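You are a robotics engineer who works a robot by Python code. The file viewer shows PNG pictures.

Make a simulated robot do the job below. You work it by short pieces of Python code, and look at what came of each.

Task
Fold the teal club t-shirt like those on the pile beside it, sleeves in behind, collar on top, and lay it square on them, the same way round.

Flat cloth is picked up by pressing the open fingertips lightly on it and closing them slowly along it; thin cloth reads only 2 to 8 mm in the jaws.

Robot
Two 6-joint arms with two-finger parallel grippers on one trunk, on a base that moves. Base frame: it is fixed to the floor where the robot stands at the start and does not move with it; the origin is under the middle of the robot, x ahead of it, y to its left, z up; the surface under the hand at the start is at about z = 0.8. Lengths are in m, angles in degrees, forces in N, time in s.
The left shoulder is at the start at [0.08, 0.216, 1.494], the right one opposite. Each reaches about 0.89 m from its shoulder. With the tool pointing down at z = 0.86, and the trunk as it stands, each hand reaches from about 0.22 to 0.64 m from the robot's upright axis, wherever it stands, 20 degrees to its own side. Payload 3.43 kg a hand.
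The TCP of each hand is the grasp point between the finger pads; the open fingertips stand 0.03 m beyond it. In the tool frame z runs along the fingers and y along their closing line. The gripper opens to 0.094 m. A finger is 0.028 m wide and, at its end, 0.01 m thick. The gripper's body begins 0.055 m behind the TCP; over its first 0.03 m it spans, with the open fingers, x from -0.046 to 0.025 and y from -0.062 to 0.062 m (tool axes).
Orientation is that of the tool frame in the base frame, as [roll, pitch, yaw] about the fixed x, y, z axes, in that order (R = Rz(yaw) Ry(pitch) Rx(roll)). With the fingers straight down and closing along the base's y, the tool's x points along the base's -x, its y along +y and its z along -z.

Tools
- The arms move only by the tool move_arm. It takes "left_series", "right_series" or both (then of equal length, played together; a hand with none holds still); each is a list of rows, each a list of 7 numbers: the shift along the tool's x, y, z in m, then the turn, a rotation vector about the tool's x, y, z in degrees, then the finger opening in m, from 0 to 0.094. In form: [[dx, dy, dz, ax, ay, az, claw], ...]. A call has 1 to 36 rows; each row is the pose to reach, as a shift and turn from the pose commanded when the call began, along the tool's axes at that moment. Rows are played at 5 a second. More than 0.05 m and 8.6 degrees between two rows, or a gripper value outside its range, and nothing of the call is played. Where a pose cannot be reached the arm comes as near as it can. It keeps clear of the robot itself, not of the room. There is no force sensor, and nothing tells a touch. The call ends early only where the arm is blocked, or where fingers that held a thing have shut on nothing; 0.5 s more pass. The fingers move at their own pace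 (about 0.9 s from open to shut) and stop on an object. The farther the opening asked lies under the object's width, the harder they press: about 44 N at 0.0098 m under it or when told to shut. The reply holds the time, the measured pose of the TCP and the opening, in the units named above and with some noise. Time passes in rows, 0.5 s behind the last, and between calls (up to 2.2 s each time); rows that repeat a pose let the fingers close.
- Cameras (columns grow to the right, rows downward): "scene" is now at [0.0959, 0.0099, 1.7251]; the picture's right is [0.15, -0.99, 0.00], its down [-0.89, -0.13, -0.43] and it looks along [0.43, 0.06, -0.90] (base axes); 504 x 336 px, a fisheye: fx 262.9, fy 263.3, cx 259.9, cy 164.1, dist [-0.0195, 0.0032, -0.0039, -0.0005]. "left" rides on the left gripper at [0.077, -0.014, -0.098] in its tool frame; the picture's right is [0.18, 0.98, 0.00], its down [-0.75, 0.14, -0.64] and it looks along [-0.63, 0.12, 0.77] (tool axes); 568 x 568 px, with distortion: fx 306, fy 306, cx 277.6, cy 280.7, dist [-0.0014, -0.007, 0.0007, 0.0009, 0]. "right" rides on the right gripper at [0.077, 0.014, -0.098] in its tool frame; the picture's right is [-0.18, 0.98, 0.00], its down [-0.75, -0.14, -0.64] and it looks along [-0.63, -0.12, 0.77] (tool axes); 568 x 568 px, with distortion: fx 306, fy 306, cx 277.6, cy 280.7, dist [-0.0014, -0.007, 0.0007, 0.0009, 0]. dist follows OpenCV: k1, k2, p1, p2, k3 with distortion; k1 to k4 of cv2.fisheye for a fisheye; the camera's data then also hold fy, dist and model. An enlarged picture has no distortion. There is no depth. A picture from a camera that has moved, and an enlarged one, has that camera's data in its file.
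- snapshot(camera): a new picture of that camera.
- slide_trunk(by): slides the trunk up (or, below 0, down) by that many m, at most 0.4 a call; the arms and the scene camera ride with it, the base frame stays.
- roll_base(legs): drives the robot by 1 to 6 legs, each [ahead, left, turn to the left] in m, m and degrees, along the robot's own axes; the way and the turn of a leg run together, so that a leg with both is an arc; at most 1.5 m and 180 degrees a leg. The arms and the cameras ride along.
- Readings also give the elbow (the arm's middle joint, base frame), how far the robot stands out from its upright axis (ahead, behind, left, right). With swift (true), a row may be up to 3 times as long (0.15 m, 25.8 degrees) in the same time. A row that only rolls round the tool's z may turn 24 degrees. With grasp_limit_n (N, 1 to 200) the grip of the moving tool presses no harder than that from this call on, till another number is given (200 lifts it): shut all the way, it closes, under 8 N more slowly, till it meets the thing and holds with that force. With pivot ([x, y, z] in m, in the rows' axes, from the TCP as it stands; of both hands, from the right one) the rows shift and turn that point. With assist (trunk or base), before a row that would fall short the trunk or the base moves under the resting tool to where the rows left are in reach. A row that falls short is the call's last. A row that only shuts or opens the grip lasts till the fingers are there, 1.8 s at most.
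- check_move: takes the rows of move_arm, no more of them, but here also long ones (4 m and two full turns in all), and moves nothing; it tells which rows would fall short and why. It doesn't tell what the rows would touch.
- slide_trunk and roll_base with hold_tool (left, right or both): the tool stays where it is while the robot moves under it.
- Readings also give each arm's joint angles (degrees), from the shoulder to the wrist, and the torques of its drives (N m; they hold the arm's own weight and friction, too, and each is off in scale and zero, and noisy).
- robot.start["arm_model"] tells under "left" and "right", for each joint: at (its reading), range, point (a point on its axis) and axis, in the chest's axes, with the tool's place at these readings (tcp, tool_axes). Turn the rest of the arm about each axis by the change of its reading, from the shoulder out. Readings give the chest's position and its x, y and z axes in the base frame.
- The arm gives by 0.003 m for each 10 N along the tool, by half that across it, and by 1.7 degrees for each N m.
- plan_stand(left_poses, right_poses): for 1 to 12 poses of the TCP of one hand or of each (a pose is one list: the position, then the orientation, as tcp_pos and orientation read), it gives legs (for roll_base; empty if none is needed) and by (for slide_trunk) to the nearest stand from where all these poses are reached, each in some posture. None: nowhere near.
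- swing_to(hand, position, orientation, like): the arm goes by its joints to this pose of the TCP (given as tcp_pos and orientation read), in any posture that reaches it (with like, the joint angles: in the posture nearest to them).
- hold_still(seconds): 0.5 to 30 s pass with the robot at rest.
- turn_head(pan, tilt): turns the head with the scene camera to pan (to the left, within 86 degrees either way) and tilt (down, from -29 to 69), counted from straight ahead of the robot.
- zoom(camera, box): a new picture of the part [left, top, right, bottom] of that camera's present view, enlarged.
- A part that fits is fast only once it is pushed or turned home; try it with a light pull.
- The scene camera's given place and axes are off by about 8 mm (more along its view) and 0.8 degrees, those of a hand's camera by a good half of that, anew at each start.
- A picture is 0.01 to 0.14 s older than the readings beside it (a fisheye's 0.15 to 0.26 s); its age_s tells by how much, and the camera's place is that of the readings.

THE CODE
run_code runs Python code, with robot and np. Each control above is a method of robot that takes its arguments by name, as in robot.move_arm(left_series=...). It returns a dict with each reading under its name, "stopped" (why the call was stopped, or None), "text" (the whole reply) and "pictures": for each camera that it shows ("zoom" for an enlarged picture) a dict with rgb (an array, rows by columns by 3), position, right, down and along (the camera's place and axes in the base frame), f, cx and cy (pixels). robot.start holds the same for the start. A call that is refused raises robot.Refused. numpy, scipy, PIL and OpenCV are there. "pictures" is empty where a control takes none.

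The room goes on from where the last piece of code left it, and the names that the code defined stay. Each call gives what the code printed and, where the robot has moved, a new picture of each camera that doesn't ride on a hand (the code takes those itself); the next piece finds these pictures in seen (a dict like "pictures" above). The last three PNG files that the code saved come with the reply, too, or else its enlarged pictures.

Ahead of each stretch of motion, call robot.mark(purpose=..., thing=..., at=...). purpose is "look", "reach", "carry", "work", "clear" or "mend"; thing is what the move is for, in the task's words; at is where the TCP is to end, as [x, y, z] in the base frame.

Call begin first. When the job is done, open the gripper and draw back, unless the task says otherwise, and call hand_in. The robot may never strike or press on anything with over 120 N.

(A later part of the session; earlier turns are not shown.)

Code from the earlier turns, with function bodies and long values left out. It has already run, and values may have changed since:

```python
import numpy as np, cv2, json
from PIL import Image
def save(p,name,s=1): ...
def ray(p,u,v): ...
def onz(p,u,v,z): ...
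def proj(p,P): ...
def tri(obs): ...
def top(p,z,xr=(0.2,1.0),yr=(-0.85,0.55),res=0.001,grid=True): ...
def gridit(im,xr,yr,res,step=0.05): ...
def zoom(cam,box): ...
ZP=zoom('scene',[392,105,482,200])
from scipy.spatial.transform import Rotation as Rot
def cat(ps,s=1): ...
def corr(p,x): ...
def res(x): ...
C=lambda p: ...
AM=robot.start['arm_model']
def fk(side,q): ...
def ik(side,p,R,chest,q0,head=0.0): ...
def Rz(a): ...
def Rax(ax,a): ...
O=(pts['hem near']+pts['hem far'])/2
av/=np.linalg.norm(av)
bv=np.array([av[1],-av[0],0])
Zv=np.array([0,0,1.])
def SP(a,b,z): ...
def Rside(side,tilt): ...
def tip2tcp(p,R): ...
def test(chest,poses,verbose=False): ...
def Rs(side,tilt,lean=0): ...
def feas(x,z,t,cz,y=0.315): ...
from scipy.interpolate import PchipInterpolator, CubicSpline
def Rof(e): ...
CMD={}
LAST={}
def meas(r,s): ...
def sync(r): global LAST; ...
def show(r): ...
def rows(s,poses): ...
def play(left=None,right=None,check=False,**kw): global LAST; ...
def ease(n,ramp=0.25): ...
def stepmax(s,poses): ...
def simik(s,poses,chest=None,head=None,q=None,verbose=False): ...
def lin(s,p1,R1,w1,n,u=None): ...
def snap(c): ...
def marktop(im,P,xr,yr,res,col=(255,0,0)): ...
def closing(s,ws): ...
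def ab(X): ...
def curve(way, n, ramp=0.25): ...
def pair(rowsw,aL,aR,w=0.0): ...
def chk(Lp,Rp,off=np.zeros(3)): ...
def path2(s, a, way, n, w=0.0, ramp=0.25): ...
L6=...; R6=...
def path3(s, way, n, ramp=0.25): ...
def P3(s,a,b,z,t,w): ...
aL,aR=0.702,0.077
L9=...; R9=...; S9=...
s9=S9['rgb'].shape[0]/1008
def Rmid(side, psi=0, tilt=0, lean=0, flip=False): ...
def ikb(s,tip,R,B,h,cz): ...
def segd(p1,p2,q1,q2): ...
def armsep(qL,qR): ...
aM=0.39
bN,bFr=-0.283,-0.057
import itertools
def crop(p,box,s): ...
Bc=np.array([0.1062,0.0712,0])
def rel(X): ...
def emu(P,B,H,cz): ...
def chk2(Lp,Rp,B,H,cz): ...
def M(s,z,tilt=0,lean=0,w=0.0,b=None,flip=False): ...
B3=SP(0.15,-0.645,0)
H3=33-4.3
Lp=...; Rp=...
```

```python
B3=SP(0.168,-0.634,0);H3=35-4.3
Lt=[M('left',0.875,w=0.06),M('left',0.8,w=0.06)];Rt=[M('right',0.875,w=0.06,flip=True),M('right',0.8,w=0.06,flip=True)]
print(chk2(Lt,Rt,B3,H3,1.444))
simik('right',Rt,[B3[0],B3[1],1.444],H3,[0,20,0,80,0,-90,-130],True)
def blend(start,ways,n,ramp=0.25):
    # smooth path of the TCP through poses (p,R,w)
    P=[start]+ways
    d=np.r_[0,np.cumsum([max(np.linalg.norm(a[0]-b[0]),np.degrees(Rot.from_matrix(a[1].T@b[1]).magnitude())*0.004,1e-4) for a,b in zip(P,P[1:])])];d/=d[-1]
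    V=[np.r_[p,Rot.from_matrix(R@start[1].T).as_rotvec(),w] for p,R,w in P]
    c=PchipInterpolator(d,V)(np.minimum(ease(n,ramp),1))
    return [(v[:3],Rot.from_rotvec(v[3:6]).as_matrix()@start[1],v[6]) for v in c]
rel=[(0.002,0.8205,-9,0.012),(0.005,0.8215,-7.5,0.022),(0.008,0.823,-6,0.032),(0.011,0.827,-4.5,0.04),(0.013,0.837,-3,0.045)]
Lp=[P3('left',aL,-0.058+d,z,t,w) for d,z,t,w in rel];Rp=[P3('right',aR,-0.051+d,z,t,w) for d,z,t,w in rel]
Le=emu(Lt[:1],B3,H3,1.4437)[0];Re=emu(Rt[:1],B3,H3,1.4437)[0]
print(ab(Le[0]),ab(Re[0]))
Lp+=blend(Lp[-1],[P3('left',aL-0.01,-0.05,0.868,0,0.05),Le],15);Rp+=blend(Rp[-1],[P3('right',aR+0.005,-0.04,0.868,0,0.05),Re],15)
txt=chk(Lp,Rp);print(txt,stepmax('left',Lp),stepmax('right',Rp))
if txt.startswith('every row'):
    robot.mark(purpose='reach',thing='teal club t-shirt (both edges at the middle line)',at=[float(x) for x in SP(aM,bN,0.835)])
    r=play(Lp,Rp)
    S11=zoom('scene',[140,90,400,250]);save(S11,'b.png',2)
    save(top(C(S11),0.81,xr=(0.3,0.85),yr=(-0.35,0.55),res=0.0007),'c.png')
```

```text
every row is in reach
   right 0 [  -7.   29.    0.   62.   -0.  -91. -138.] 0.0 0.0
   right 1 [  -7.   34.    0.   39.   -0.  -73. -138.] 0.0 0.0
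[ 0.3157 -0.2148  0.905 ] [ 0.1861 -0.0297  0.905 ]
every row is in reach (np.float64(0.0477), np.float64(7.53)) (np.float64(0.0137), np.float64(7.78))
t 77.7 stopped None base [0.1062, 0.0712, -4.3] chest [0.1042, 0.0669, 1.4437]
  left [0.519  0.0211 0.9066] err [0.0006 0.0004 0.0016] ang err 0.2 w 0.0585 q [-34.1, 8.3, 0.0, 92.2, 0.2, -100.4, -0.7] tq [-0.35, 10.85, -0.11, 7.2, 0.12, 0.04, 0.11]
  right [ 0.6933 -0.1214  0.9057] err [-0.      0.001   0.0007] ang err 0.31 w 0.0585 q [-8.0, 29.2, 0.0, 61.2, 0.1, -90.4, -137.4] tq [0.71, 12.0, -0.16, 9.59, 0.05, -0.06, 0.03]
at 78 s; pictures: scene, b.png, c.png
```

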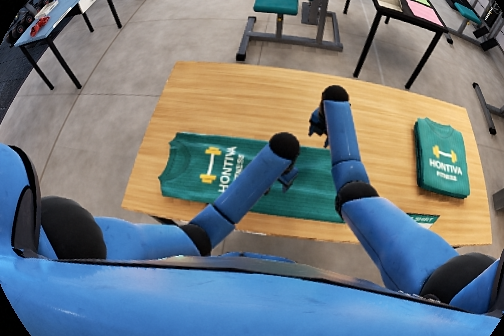

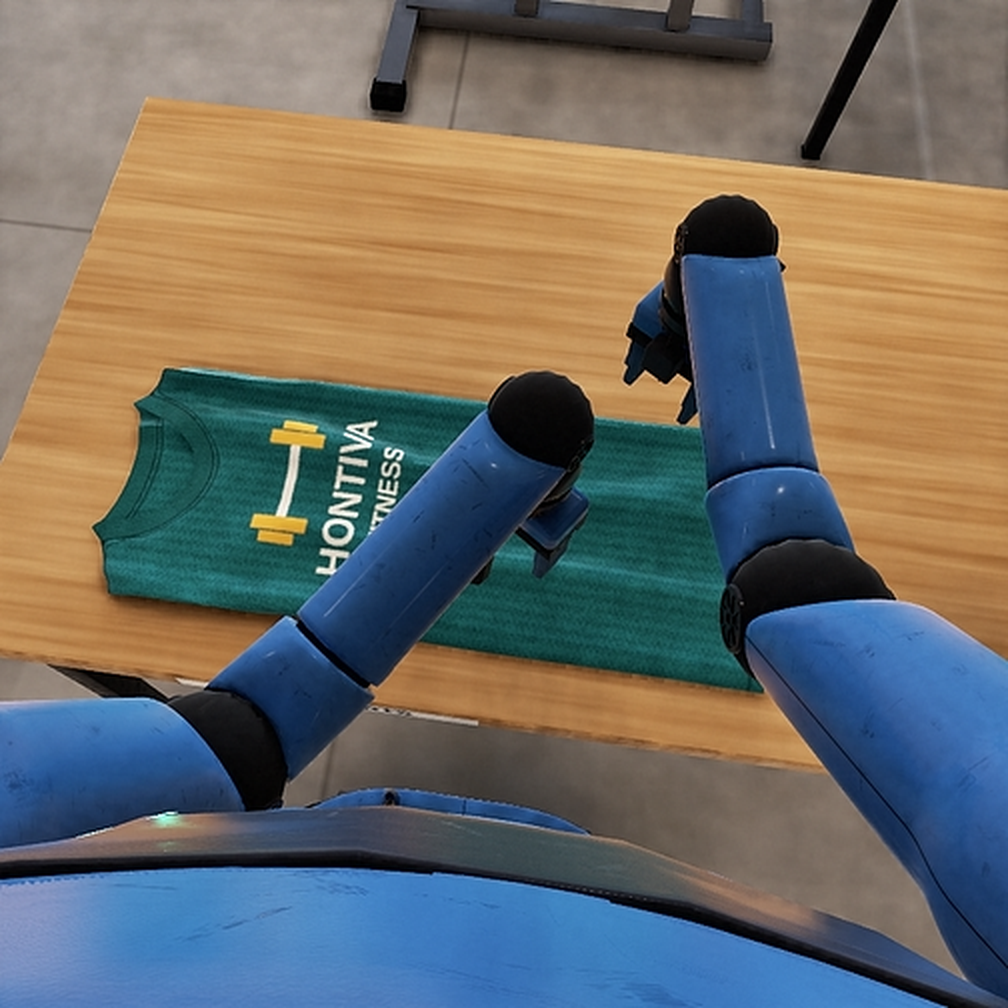

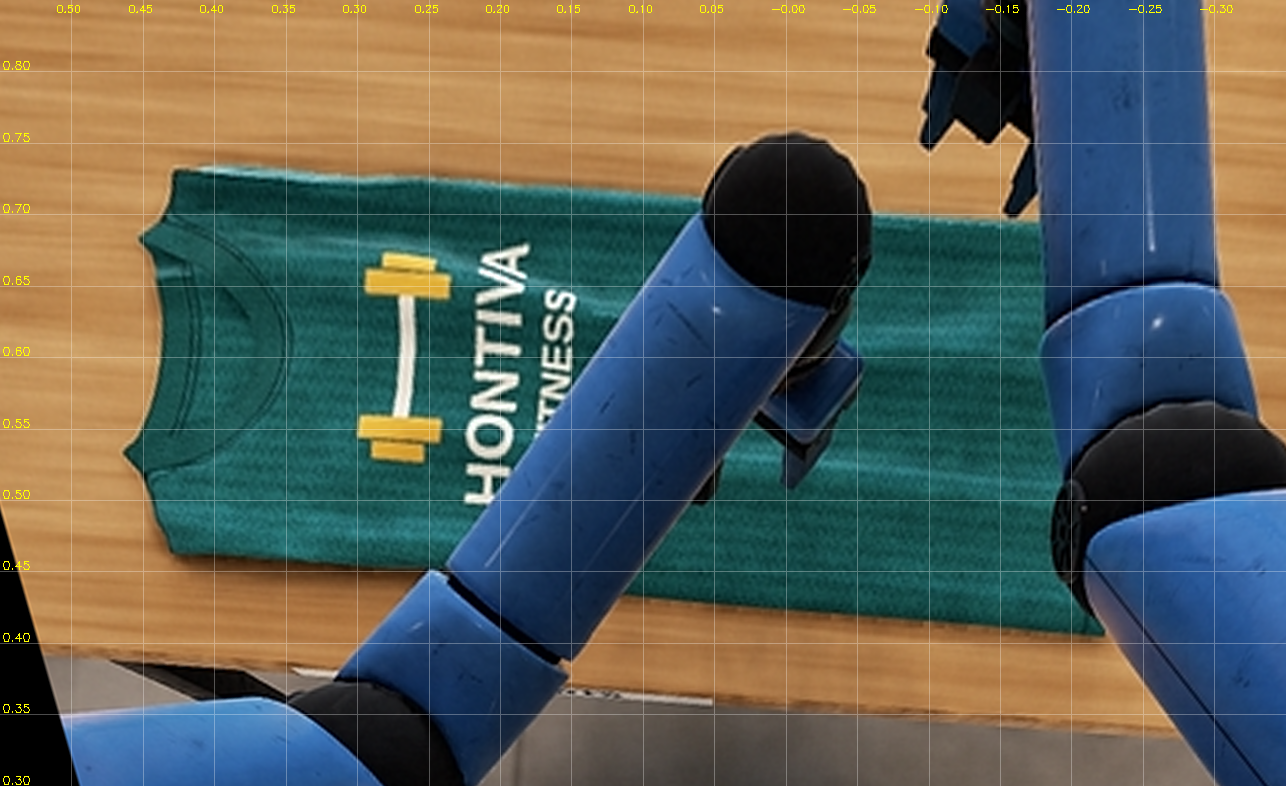

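```python
def leg(B,H):
    x,y,h=LAST['robot x, y, heading'];th=H-h
    d=Rz(-h-th/2)@np.array([B[0]-x,B[1]-y,0]);k=np.sinc(np.radians(th)/2/np.pi)
    return [float(d[0]/k),float(d[1]/k),float(th)]
lg=leg(B3,H3);print(lg,B3,H3)
r=robot.roll_base(legs=[lg]);sync(r);show(r);print(r['stands out'])
for s in ('left','right'): print(ab(CMD[s][0]))
L12=snap('left');R12=snap('right')
save(cat([L12,R12]),'a.png',1.4)
```

```text
[-0.055280140195801894, -0.16065042859322412, 35.0] [ 0.0893 -0.0952  0.    ] 30.7
t 79.9 stopped None base [0.084, -0.0988, 30.1] chest [0.0866, -0.0966, 1.4437]
  left [0.4541 0.1006 0.9062] err [0. 0. 0.] ang err 0.0 w 0.0585 q [-34.1, 8.2, 0.0, 92.2, 0.2, -100.4, -0.8] tq [0.34, 11.15, 0.52, 7.35, 0.04, 0.02, 0.02]
  right [0.6788 0.0822 0.9051] err [0. 0. 0.] ang err 0.0 w 0.0585 q [-8.0, 29.3, 0.0, 61.1, 0.1, -90.3, -137.3] tq [0.44, 12.23, -0.06, 9.21, 0.03, -0.06, -0.02]
[0.68, 0.38, 0.37, 0.36]
[ 0.3906 -0.2849  0.9062]
[ 0.3891 -0.0595  0.9051]
at 80 s; pictures: scene, a.png
```

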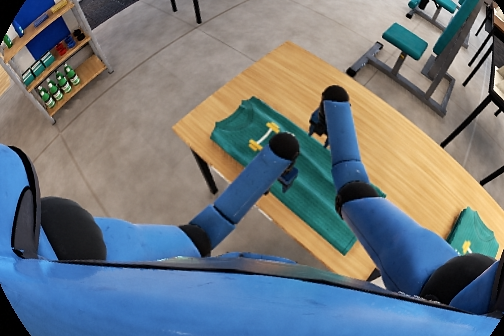

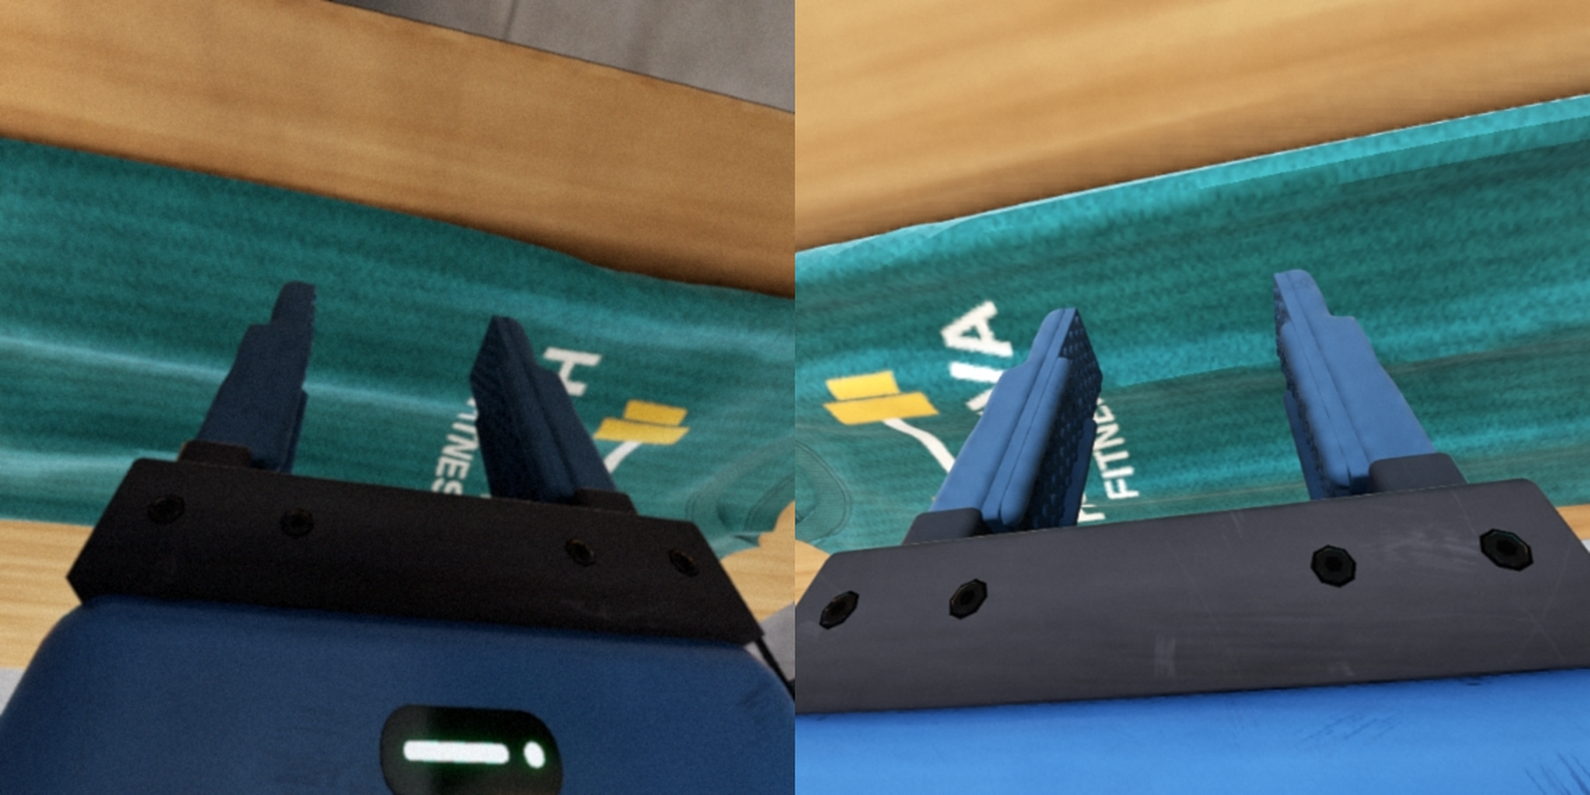

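```python
for u,v in ((0,138),(200,175),(400,216),(520,243),(620,271),(790,297)): print('near',ab(onz(L12,u/1.4,v/1.4,0.806)))
for u,v in ((800,251),(1000,208),(1200,168),(1400,130),(1588,95)): print('far',ab(onz(R12,(u-795)/1.4,v/1.4,0.807)))
print('H foot',ab(onz(L12,546/1.4,347/1.4,0.812)),'A foot',ab(onz(R12,(994-795)/1.4,300/1.4,0.812)))
S12=zoom('scene',[195,80,395,270]);save(S12,'a.png',2)
def topab(p,z,ar,br,res):
    A=np.arange(ar[1],ar[0],-res);Bq=np.arange(br[1],br[0],-res);AA,BB=np.meshgrid(A,Bq)
    P=O+AA.reshape(-1,1)*av+BB.reshape(-1,1)*bv+z*Zv
    uv=np.nan_to_num(proj(p,P),nan=-10).astype(np.float32)
    im=cv2.remap(p['rgb'],uv[:,0].reshape(AA.shape),uv[:,1].reshape(AA.shape),cv2.INTER_CUBIC)
    return gridit(im,br,ar,res)
save(np.concatenate([topab(C(S12),0.81,(0,0.8),(-0.35,0.02),0.0007),topab(C(S11),0.81,(0,0.8),(-0.35,0.02),0.0007)],0),'b.png')
```

```text
near [ 0.2254 -0.3039  0.806 ]
near [ 0.3052 -0.3031  0.806 ]
near [ 0.3922 -0.3012  0.806 ]
near [ 0.4496 -0.2991  0.806 ]
near [ 0.5024 -0.2946  0.806 ]
near [ 0.5947 -0.2974  0.806 ]
far [ 0.5665 -0.0235  0.807 ]
far [ 0.4648 -0.0241  0.807 ]
far [ 0.3759 -0.0252  0.807 ]
far [ 0.2961 -0.0266  0.807 ]
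far [ 0.2268 -0.0273  0.807 ]
H foot [ 0.4818 -0.2499  0.812 ] A foot [ 0.4853 -0.0629  0.812 ]
at 80 s; pictures: a.png, b.png
```

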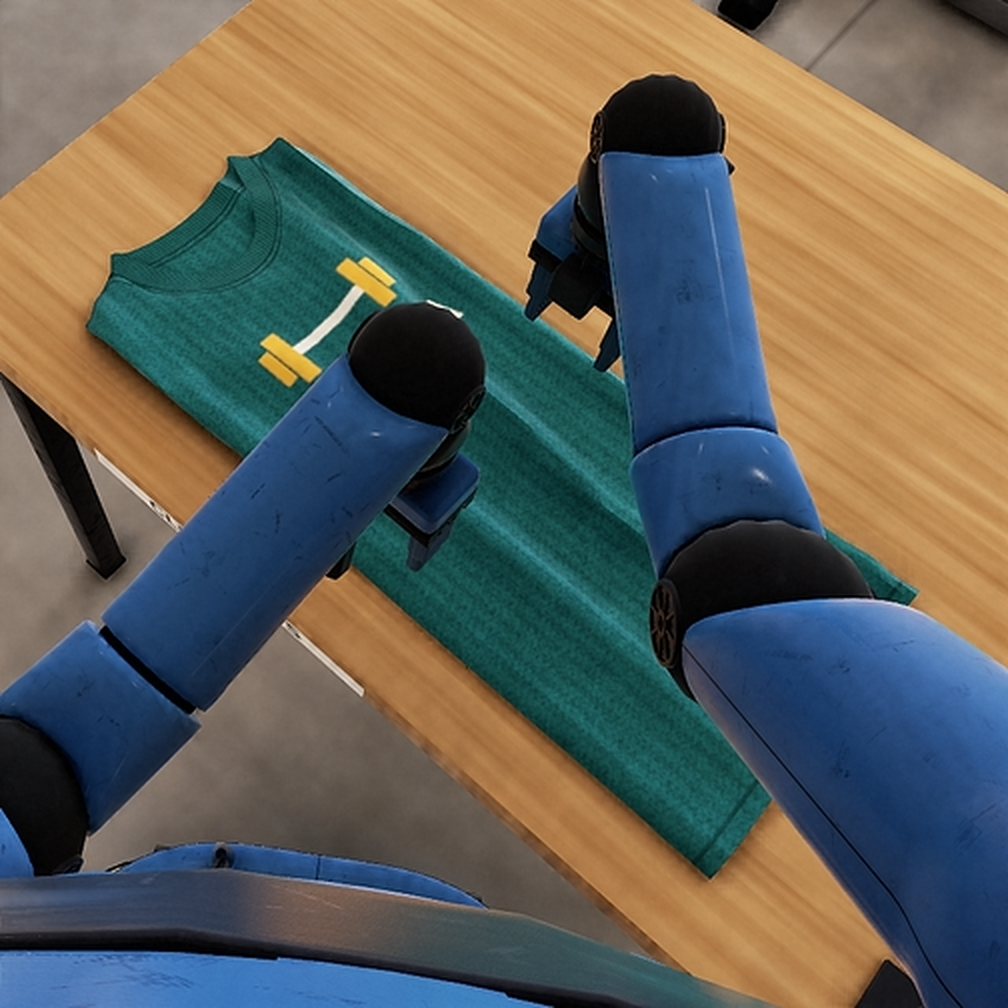

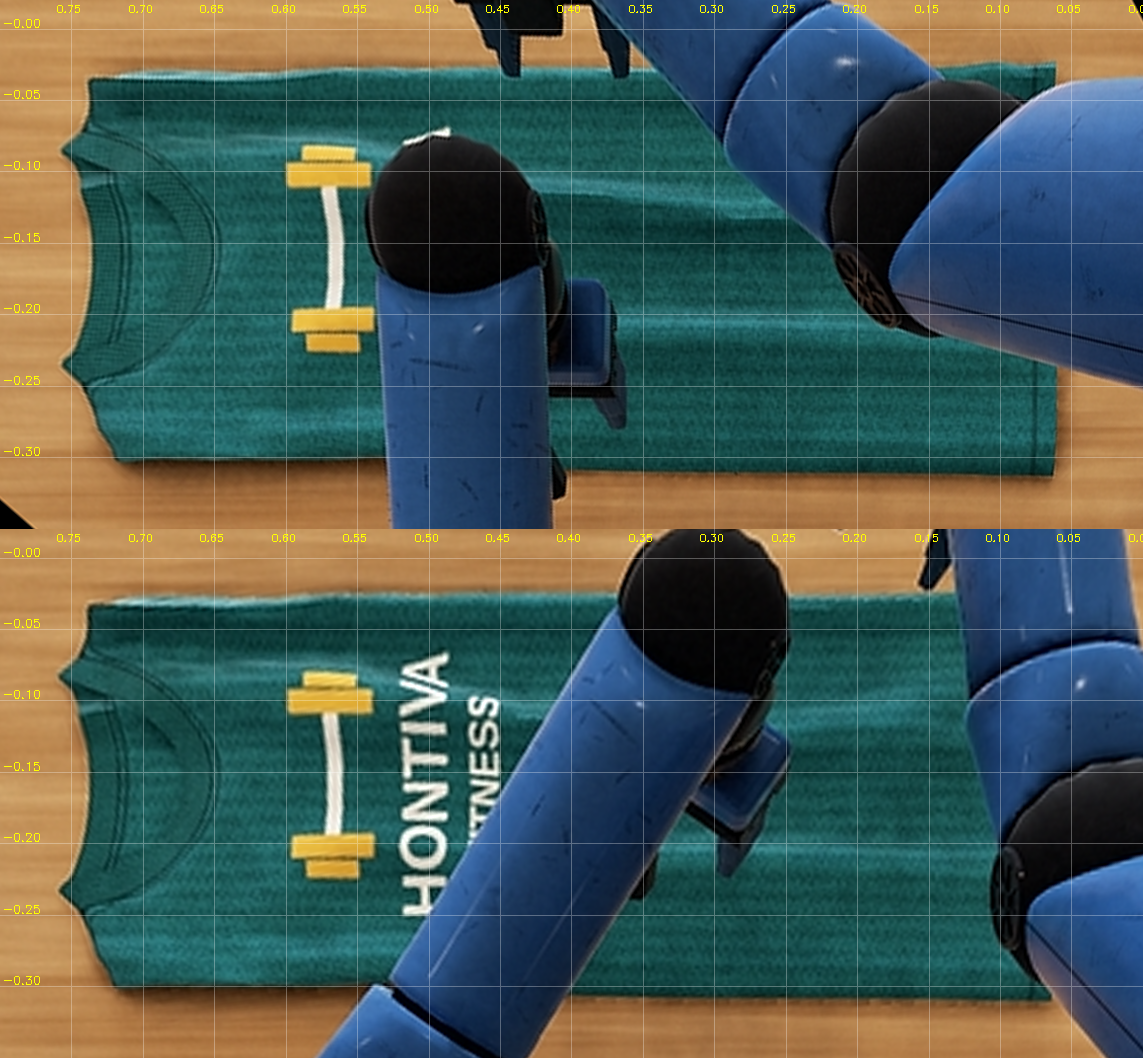

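```python
aM=0.390;bN,bFr=-0.281,-0.049
Lp=lin('left',*M('left',0.8015,w=0.064),7);Rp=lin('right',*M('right',0.8015,w=0.064,flip=True),7)
txt=chk(Lp,Rp);print(txt)
r=play(Lp,Rp)
L13=snap('left');R13=snap('right')
save(cat([L13,R13]),'a.png',1.4)
```

```text
every row is in reach
t 82.2 stopped None base [0.084, -0.0993, 30.0] chest [0.0849, -0.0987, 1.4437]
  left [0.4577 0.0984 0.8341] err [-0.0003 -0.0013  0.0026] ang err 0.41 w 0.0615 q [-34.3, 9.4, 0.0, 77.6, -0.1, -86.7, -0.2] tq [-0.54, 9.45, -0.23, 5.47, 0.03, 0.11, -0.01]
  right [0.689  0.0812 0.8344] err [-0.0003 -0.0012  0.0029] ang err 0.14 w 0.0605 q [-7.3, 37.0, 0.0, 34.2, 0.0, -71.1, -138.3] tq [0.4, 11.07, -0.18, 5.98, -0.03, -0.26, 0.07]
at 82 s; pictures: scene, a.png
```

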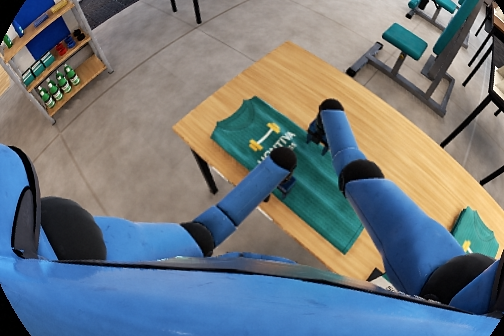

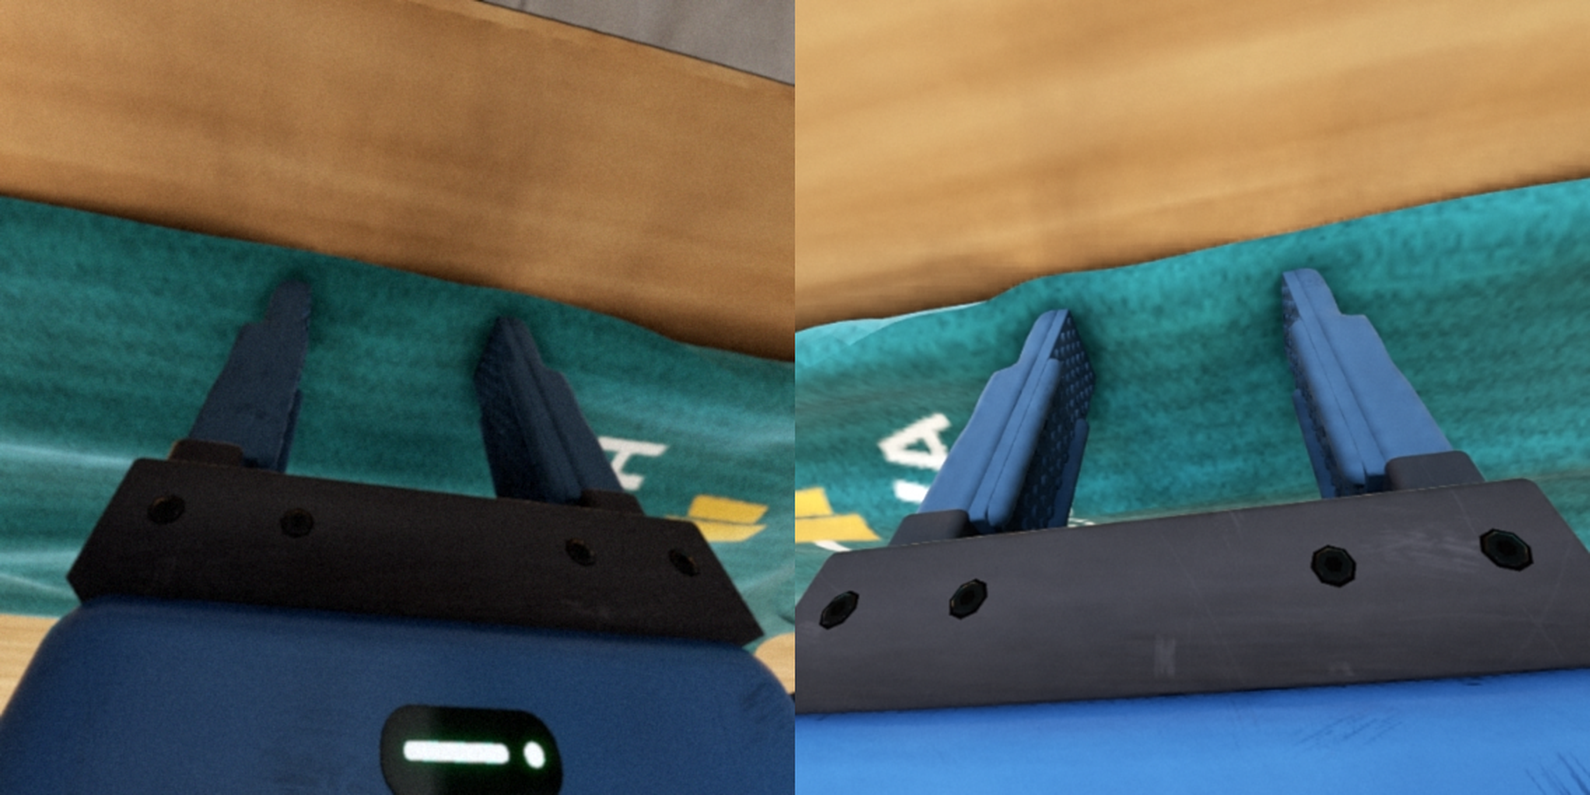

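```python
ws=[0.054,0.046,0.038,0.030,0.022,0.014,0.0]
r=play(closing('left',ws),closing('right',ws))
L14=snap('left');R14=snap('right')
save(cat([L14,R14]),'a.png',1.4)
save(cat([zoom('left',[200,130,380,310]),zoom('right',[180,130,360,310])]),'b.png',1.3)
S14=zoom('scene',[195,80,395,270]);save(S14,'c.png',2)
```

```text
t 90.8 stopped None base [0.084, -0.0993, 30.0] chest [0.0851, -0.0988, 1.4437]
  left [0.4581 0.0982 0.8342] err [ 0.0001 -0.0015  0.0027] ang err 0.51 w 0.0075 q [-34.3, 9.4, 0.0, 77.6, 0.0, -86.6, -0.2] tq [-0.07, 8.87, 0.25, 5.2, 0.07, -0.19, 0.04]
  right [0.6898 0.0819 0.8348] err [ 0.0005 -0.0005  0.0033] ang err 0.15 w 0.007 q [-7.3, 37.4, 0.0, 33.4, 0.1, -70.8, -138.2] tq [0.27, 11.2, -0.21, 6.28, 0.02, 0.05, 0.02]
at 91 s; pictures: scene, a.png, b.png, c.png
```

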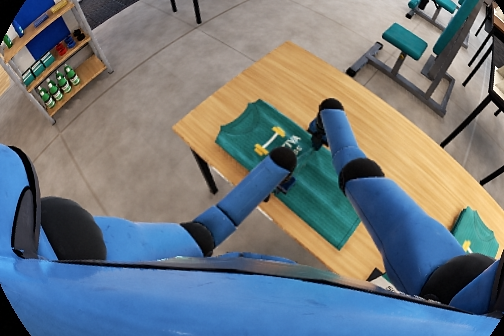

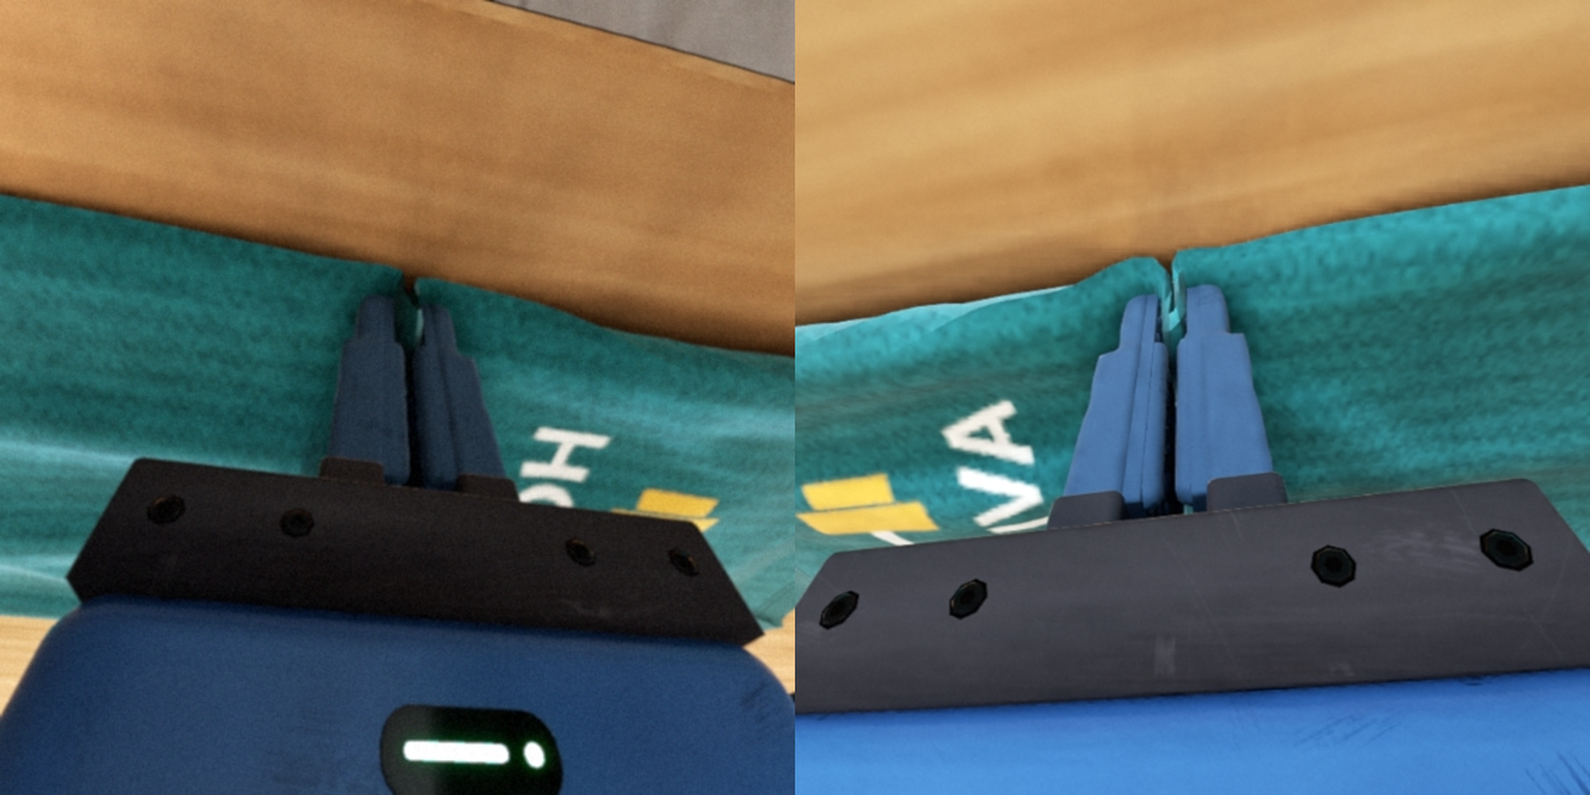

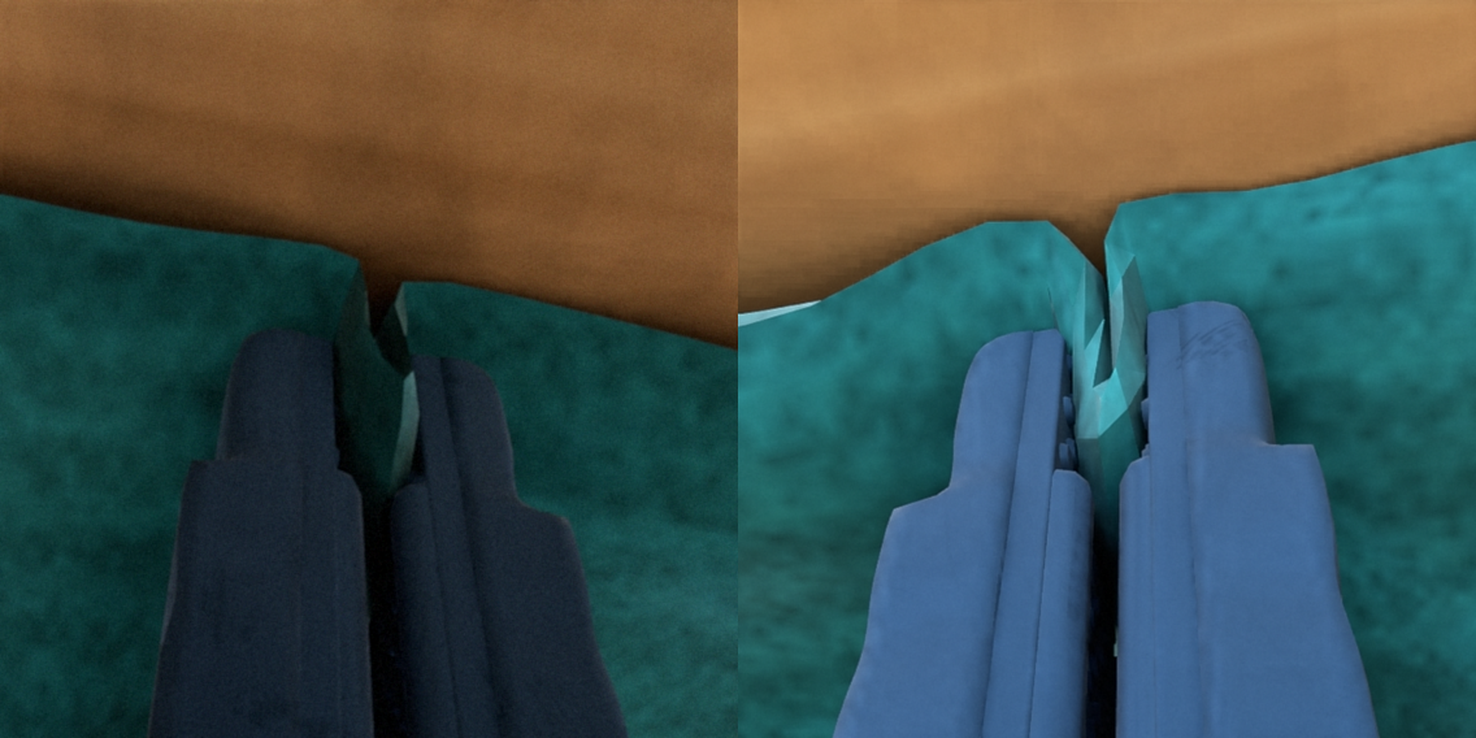

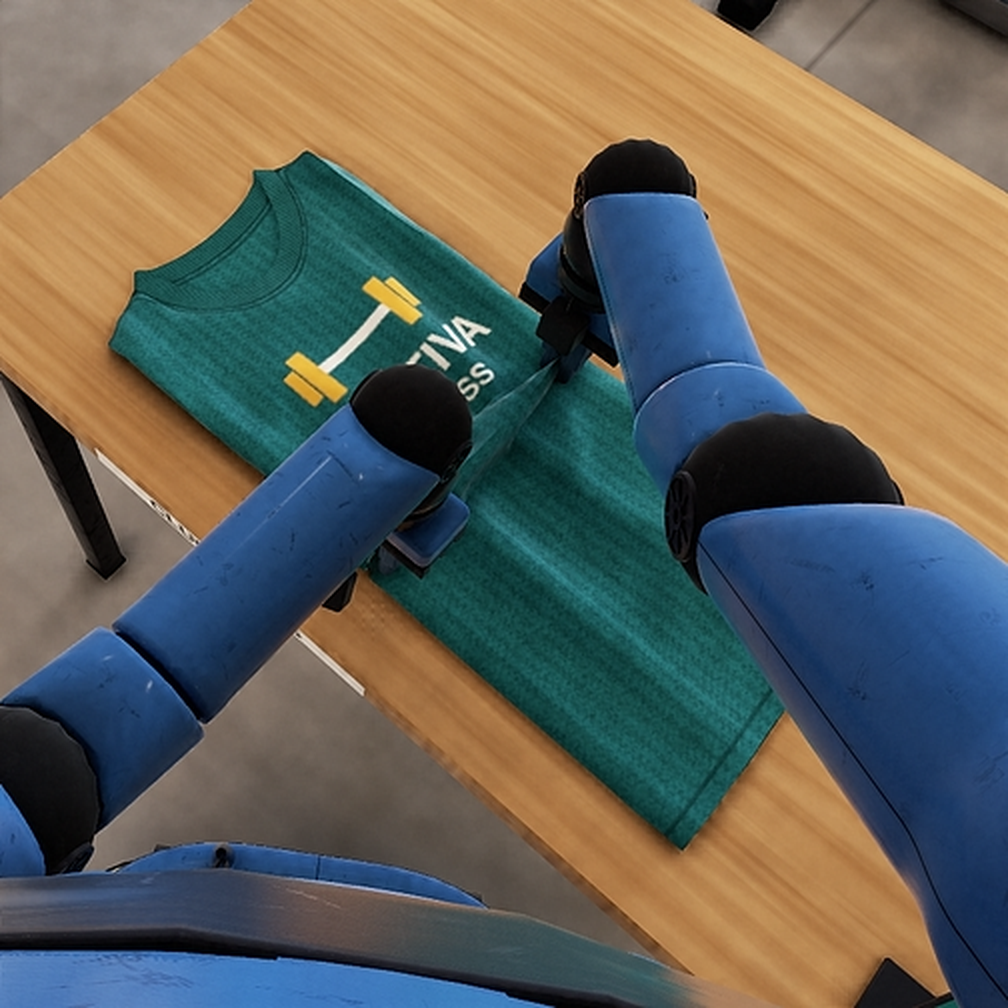

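```python
PIV=0.008
def G(s,cen,half,psi,tilt,lean,w=0.0):
    # cen: middle of the pinch line (at the pivot, 8 mm beyond the TCP)
    R=Rmid(s,psi,tilt,lean,flip=(s=='right'))
    p=np.array(cen)+Rz(psi)@bv*(half if s=='right' else -half)
    return (p-PIV*R[:,2],R,w)
half=(bFr-bN)/2;c0=SP(aM,(bN+bFr)/2,0)
def liftrows(z0,n=16):
    Lp=[];Rp=[]
    for u in ease(n):
        z=z0+(1.175-z0)*u;k=np.clip((z-0.95)/(1.175-0.95),0,1)
        Lp.append(G('left',c0+Zv*z,half+0.001*min(1,u*3),0,16*k,26*k));Rp.append(G('right',c0+Zv*z,half+0.001*min(1,u*3),0,22*k,0))
    return Lp,Rp
Lp,Rp=liftrows(0.8235+0.06)
x,y,h=LAST['robot x, y, heading']
print(chk2(Lp,Rp,[x,y],h,1.504))
qL=simik('left',Lp,[x,y,1.504]);qR=simik('right',Rp,[x,y,1.504]);print(np.round(qL[::3]),np.round(qR[::3]))
```

```text
every row is in reach
[[ -34.   10.    0.   78.    0.  -88.   -0.]
 [ -34.    9.    0.   87.    0.  -96.   -0.]
 [ -36.    6.    0.  103.   -4. -103.    0.]
 [ -39.    5.    0.  116.  -10. -107.   -1.]
 [ -42.    6.    0.  126.  -16. -110.   -4.]
 [ -43.    7.    0.  131.  -20. -112.   -6.]] [[  -7.   38.    0.   34.   -0.  -71. -138.]
 [  -7.   33.    0.   51.   -0.  -84. -138.]
 [  -6.   29.    0.   70.    4.  -95. -139.]
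 [  -4.   28.    0.   83.   10. -104. -139.]
 [  -2.   29.    0.   93.   16. -110. -137.]
 [  -0.   30.    0.   97.   20. -113. -135.]]
at 91 s; pictures: scene
```

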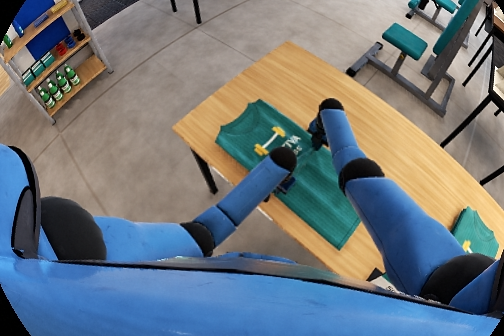

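```python
robot.mark(purpose='work',thing='teal club t-shirt: fold in half, hem behind the collar',at=[float(v) for v in Lp[-1][0]])
r=robot.slide_trunk(by=0.06);sync(r);show(r)
L15=snap('left');R15=snap('right')
if r['left_gripper_width']>0.003 and r['right_gripper_width']>0.003:
    Lp,Rp=liftrows(CMD['left'][0][2]-PIV)
    txt=chk(Lp,Rp);print(txt,stepmax('left',Lp))
    if txt.startswith('every row'):
        r=play(Lp,Rp)
L16=snap('left');R16=snap('right')
save(cat([L15,R15]),'a.png',1.2);save(cat([L16,R16]),'b.png',1.4)
S16=zoom('scene',[170,50,400,270]);save(S16,'c.png',2)
```

```text
t 92.1 stopped None base [0.084, -0.0993, 30.0] chest [0.0873, -0.0979, 1.5037]
  left [0.4584 0.0985 0.8914] err [0. 0. 0.] ang err 0.0 w 0.0075 q [-34.3, 9.5, 0.0, 77.1, 0.0, -86.4, -0.2] tq [0.18, 10.34, -0.12, 7.22, -0.01, -0.09, 0.05]
  right [0.6894 0.081  0.8916] err [0. 0. 0.] ang err 0.0 w 0.0067 q [-7.3, 37.1, 0.0, 33.7, 0.0, -70.8, -138.2] tq [0.06, 13.25, -0.12, 8.52, 0.02, -0.14, 0.0]
every row is in reach (np.float64(0.0228), np.float64(3.09))
t 95.9 stopped None base [0.084, -0.0993, 30.0] chest [0.0868, -0.0983, 1.5037]
  left [0.4539 0.0974 1.1823] err [ 0.0006 -0.0007  0.0004] ang err 0.34 w 0.0075 q [-43.7, 7.3, 0.0, 130.7, -20.1, -112.5, -6.5] tq [0.24, 9.15, -0.16, 6.74, -0.28, 0.69, 0.04]
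  right [0.6893 0.079  1.1824] err [-0.0008 -0.0003 -0.    ] ang err 0.38 w 0.0067 q [-0.5, 29.9, 0.0, 97.8, 19.2, -113.5, -135.1] tq [0.65, 12.66, -0.2, 8.29, 0.43, 0.27, -0.06]
at 97 s; pictures: scene, a.png, b.png, c.png
```

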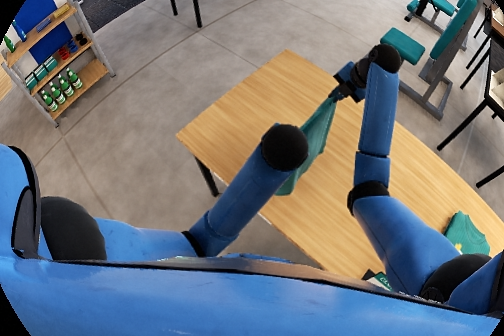

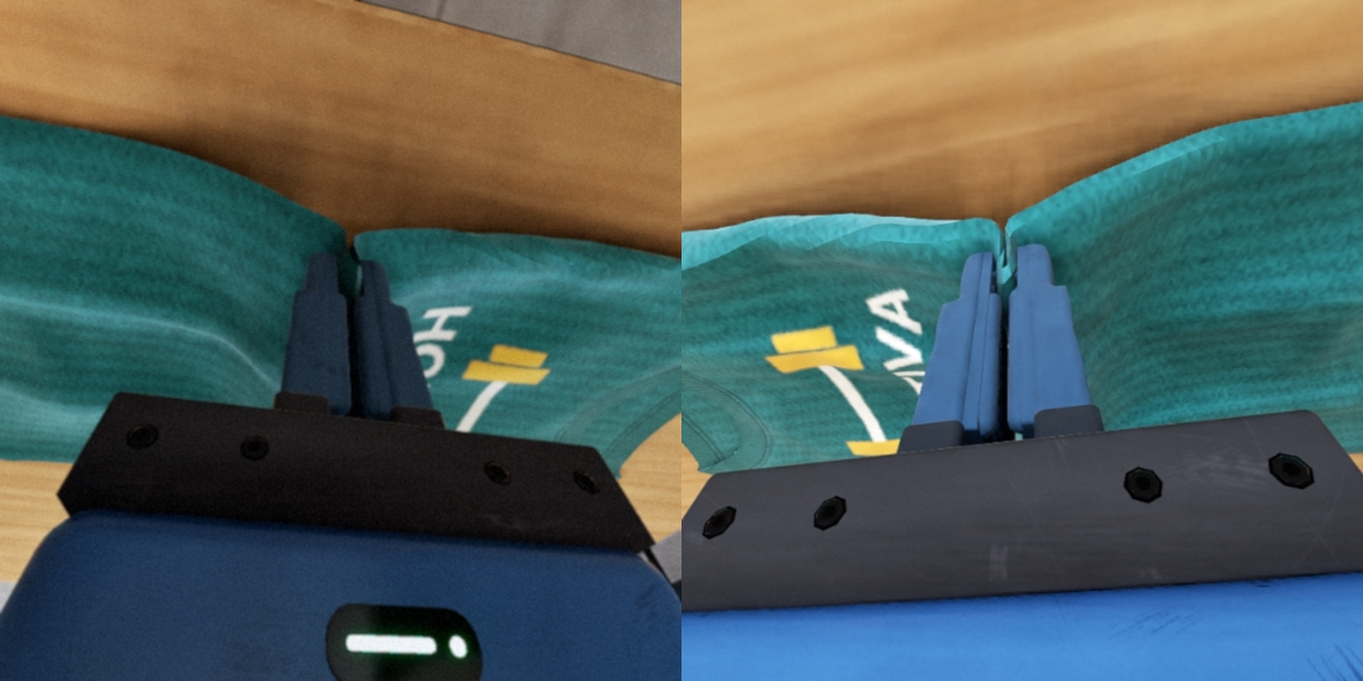

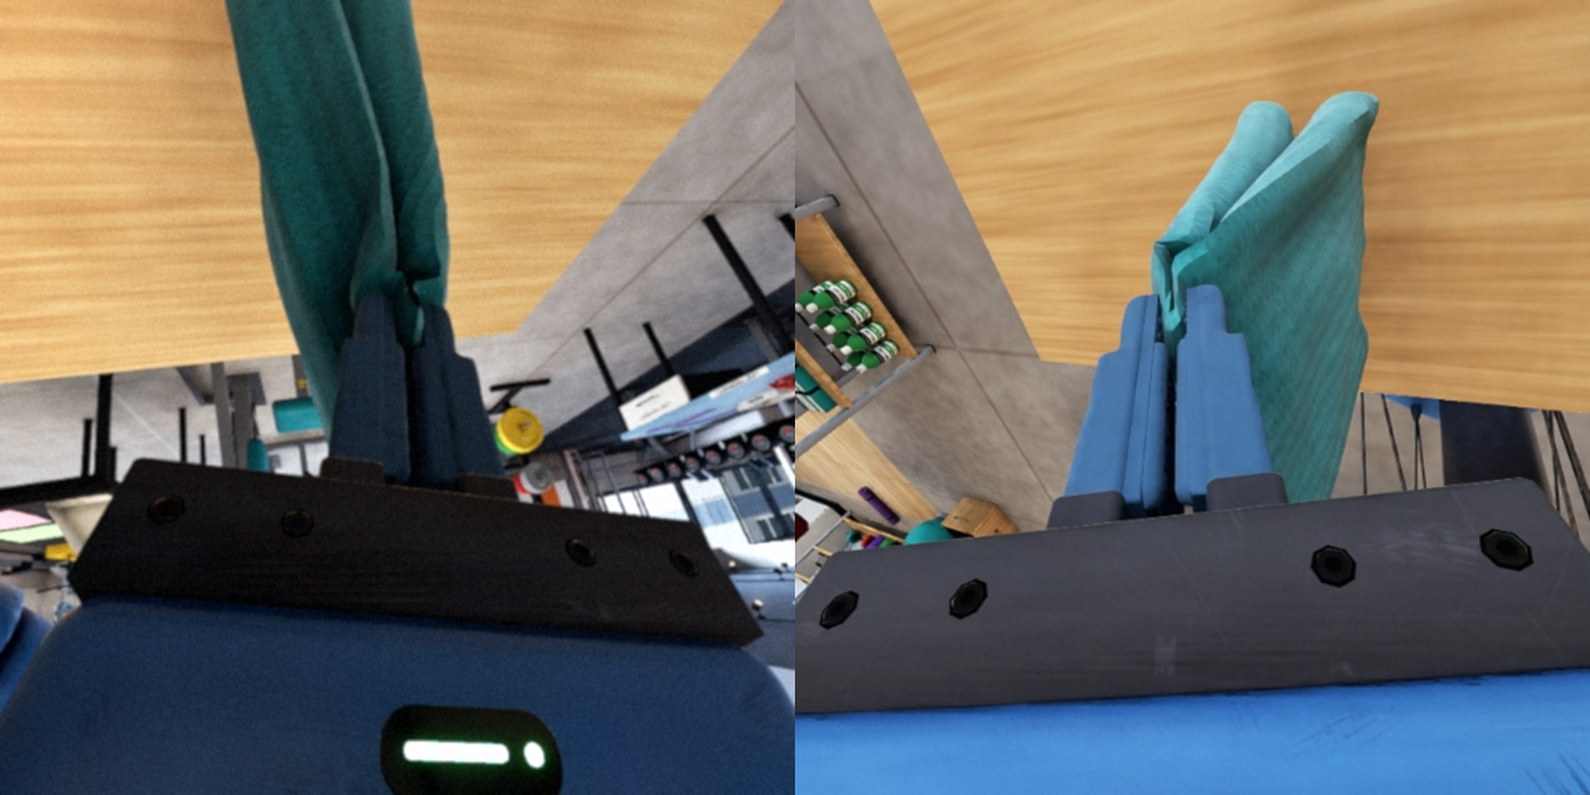

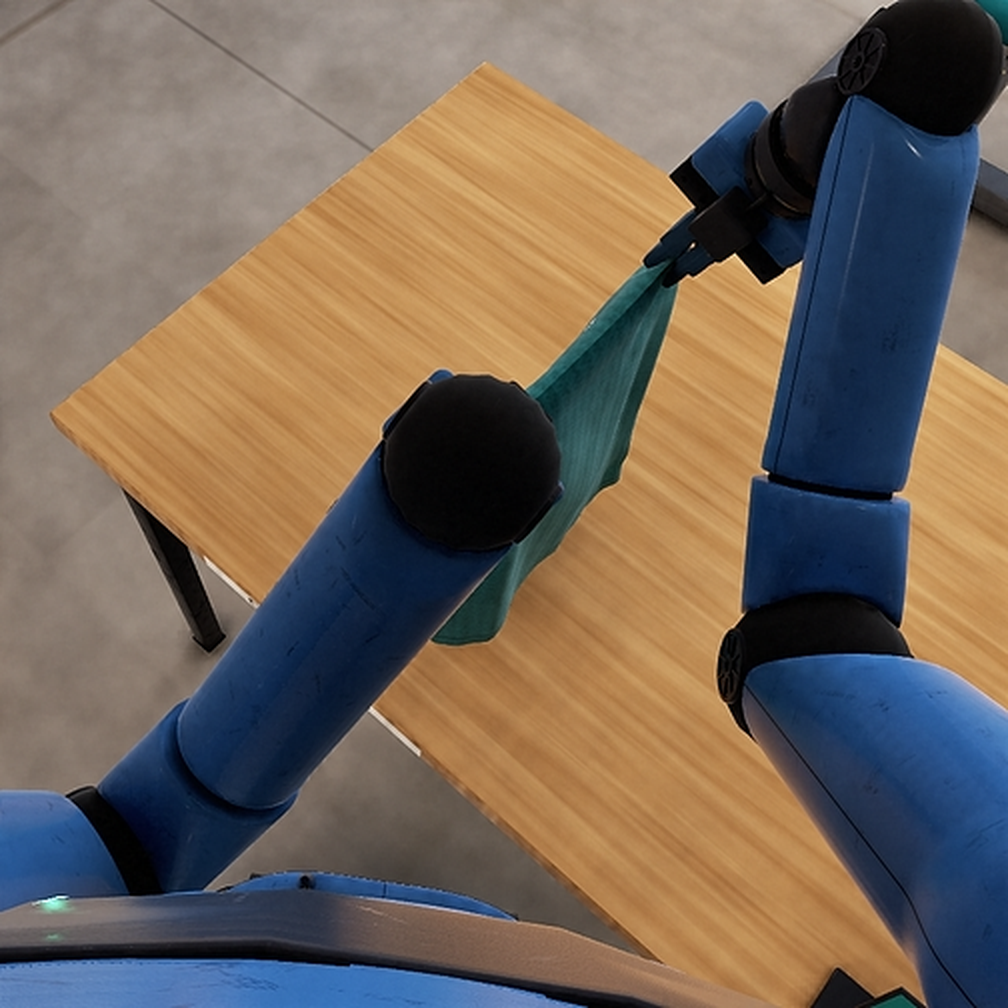

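```python
print('right leg foot',onz(C(S9),931*s9,805*s9,0.0))
for z in (0.86,0.876):
    print(z,{k:onz(C(ZP),u/1.7,v/1.7,z) for k,(u,v) in {'NL':(122,570),'NR':(531,684),'FL':(137,222),'FR':(507,310),'cL':(210,216),'cR':(401,260)}.items()})
HP=-9.8;uv_=Rz(HP)@np.array([1.,0,0]);lv_=Rz(HP)@np.array([0,1.,0])
N0=np.array([0.518,-0.668,0])
B4=N0-0.47*uv_;print(B4,ab(B4))
def rel2w(xr_,yr_,z):
    x,y,h=LAST['robot x, y, heading'];return np.array([x,y,0])+Rz(h)@np.array([xr_,yr_,0])+z*Zv
h=LAST['robot x, y, heading'][2];A0=np.degrees(np.arctan2(av[1],av[0]));psi1=h-A0
cc=rel2w(0.80,0,1.275);hf=half+0.001
cs=c0+Zv*1.175
Lp=[];Rp=[]
for u in ease(20,0.3):
    c=cs+(cc-cs)*u;c[2]=1.175+(1.275-1.175)*min(1,u*1.3)**1.0
    Lp.append(G('left',c,hf,psi1*u,16+(32-16)*u,26*(1-u**1.5)));Rp.append(G('right',c,hf,psi1*u,22+(32-22)*min(1,u*3),0))
print(chk(Lp,Rp),stepmax('left',Lp),stepmax('right',Rp))
qL=simik('left',Lp);qR=simik('right',Rp);print(np.round(qL[::4]),np.round(qR[::4]),[round(armsep(a,b),3) for a,b in zip(qL,qR)][::3])
def lay(way,n):
    c=curve(way,n);Lq=[];Rq=[]
    for d,l,z,t in c:
        cen=N0+d*uv_+l*lv_+z*Zv
        Lq.append(G('left',cen,hf,HP-A0,t,0));Rq.append(G('right',cen,hf,HP-A0,t,0))
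    return Lq,Rq
Lq,Rq=lay([[0.33,0,1.275,32],[0.37,0,1.225,32],[0.2,0,1.07,38],[0.06,0,0.94,45],[0.01,0,0.91,45]],20)
print(chk2(Lq,Rq,B4,HP,1.5037))
```

```text
right leg foot [ 0.3436 -0.9499  0.    ]
0.86 {'NL': array([ 0.5507, -0.5466,  0.86  ]), 'NR': array([ 0.5044, -0.8094,  0.86  ]), 'FL': array([ 0.8615, -0.5995,  0.86  ]), 'FR': array([ 0.8171, -0.8714,  0.86  ]), 'cL': array([ 0.8761, -0.6582,  0.86  ]), 'cR': array([ 0.8539, -0.8005,  0.86  ])}
0.876 {'NL': array([ 0.5423, -0.5363,  0.876 ]), 'NR': array([ 0.4969, -0.7942,  0.876 ]), 'FL': array([ 0.8473, -0.5881,  0.876 ]), 'FR': array([ 0.8037, -0.855 ,  0.876 ]), 'cL': array([ 0.8617, -0.6458,  0.876 ]), 'cR': array([ 0.8399, -0.7854,  0.876 ])}
[ 0.0549 -0.588   0.    ] [-0.326  -0.6315  0.    ]
every row is in reach (np.float64(0.028), np.float64(3.59)) (np.float64(0.015), np.float64(4.16))
[[ -42.    7.    0.  131.  -19. -112.   -8.]
 [ -32.   13.    0.  128.  -13. -112.  -24.]
 [ -20.   26.    0.  115.   -6. -112.  -46.]
 [ -13.   40.    0.   96.   -4. -107.  -65.]
 [ -10.   51.    0.   74.   -4.  -95.  -78.]] [[  -0.   30.    0.   97.   20. -113. -134.]
 [   0.   33.    0.   95.   20. -107. -126.]
 [  -1.   38.    0.   91.   16. -100. -113.]
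 [  -5.   46.    0.   82.    6.  -97. -100.]
 [  -8.   53.    0.   70.   -2.  -91.  -87.]] [np.float64(0.207), np.float64(0.23), np.float64(0.237), np.float64(0.236), np.float64(0.236), np.float64(0.235), np.float64(0.234)]
every row is in reach
at 97 s; pictures: scene
```

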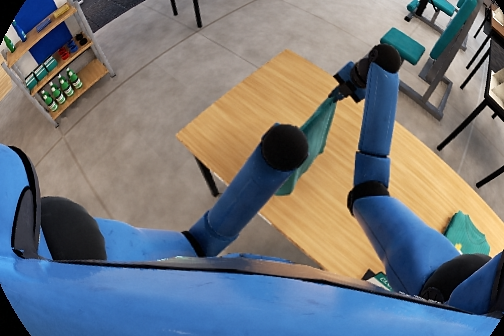

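```python
robot.mark(purpose='carry',thing='folded teal club t-shirt onto the pile',at=[float(v) for v in Lq[-1][0]])
r=play(Lp,Rp)
L17=snap('left');R17=snap('right')
save(cat([L17,R17]),'b.png',1.4)
S17=zoom('scene',[190,30,400,220]);save(S17,'c.png',2)
```

```text
t 102.4 stopped None base [0.084, -0.0993, 30.0] chest [0.0871, -0.0979, 1.5037]
  left [0.7156 0.3996 1.2818] err [ 0.001  -0.0003  0.    ] ang err 0.41 w 0.0073 q [-9.6, 55.6, 0.0, 64.4, -5.3, -88.5, -82.0] tq [0.03, 21.51, 0.36, 8.05, -0.19, 0.8, -0.11]
  right [0.8305 0.1971 1.283 ] err [-0.0011 -0.0002  0.0012] ang err 0.32 w 0.0065 q [-9.2, 54.9, 0.0, 66.0, -5.0, -88.9, -82.1] tq [0.52, 17.25, -0.06, 9.87, -0.1, 0.37, 0.0]
at 103 s; pictures: scene, b.png, c.png
```

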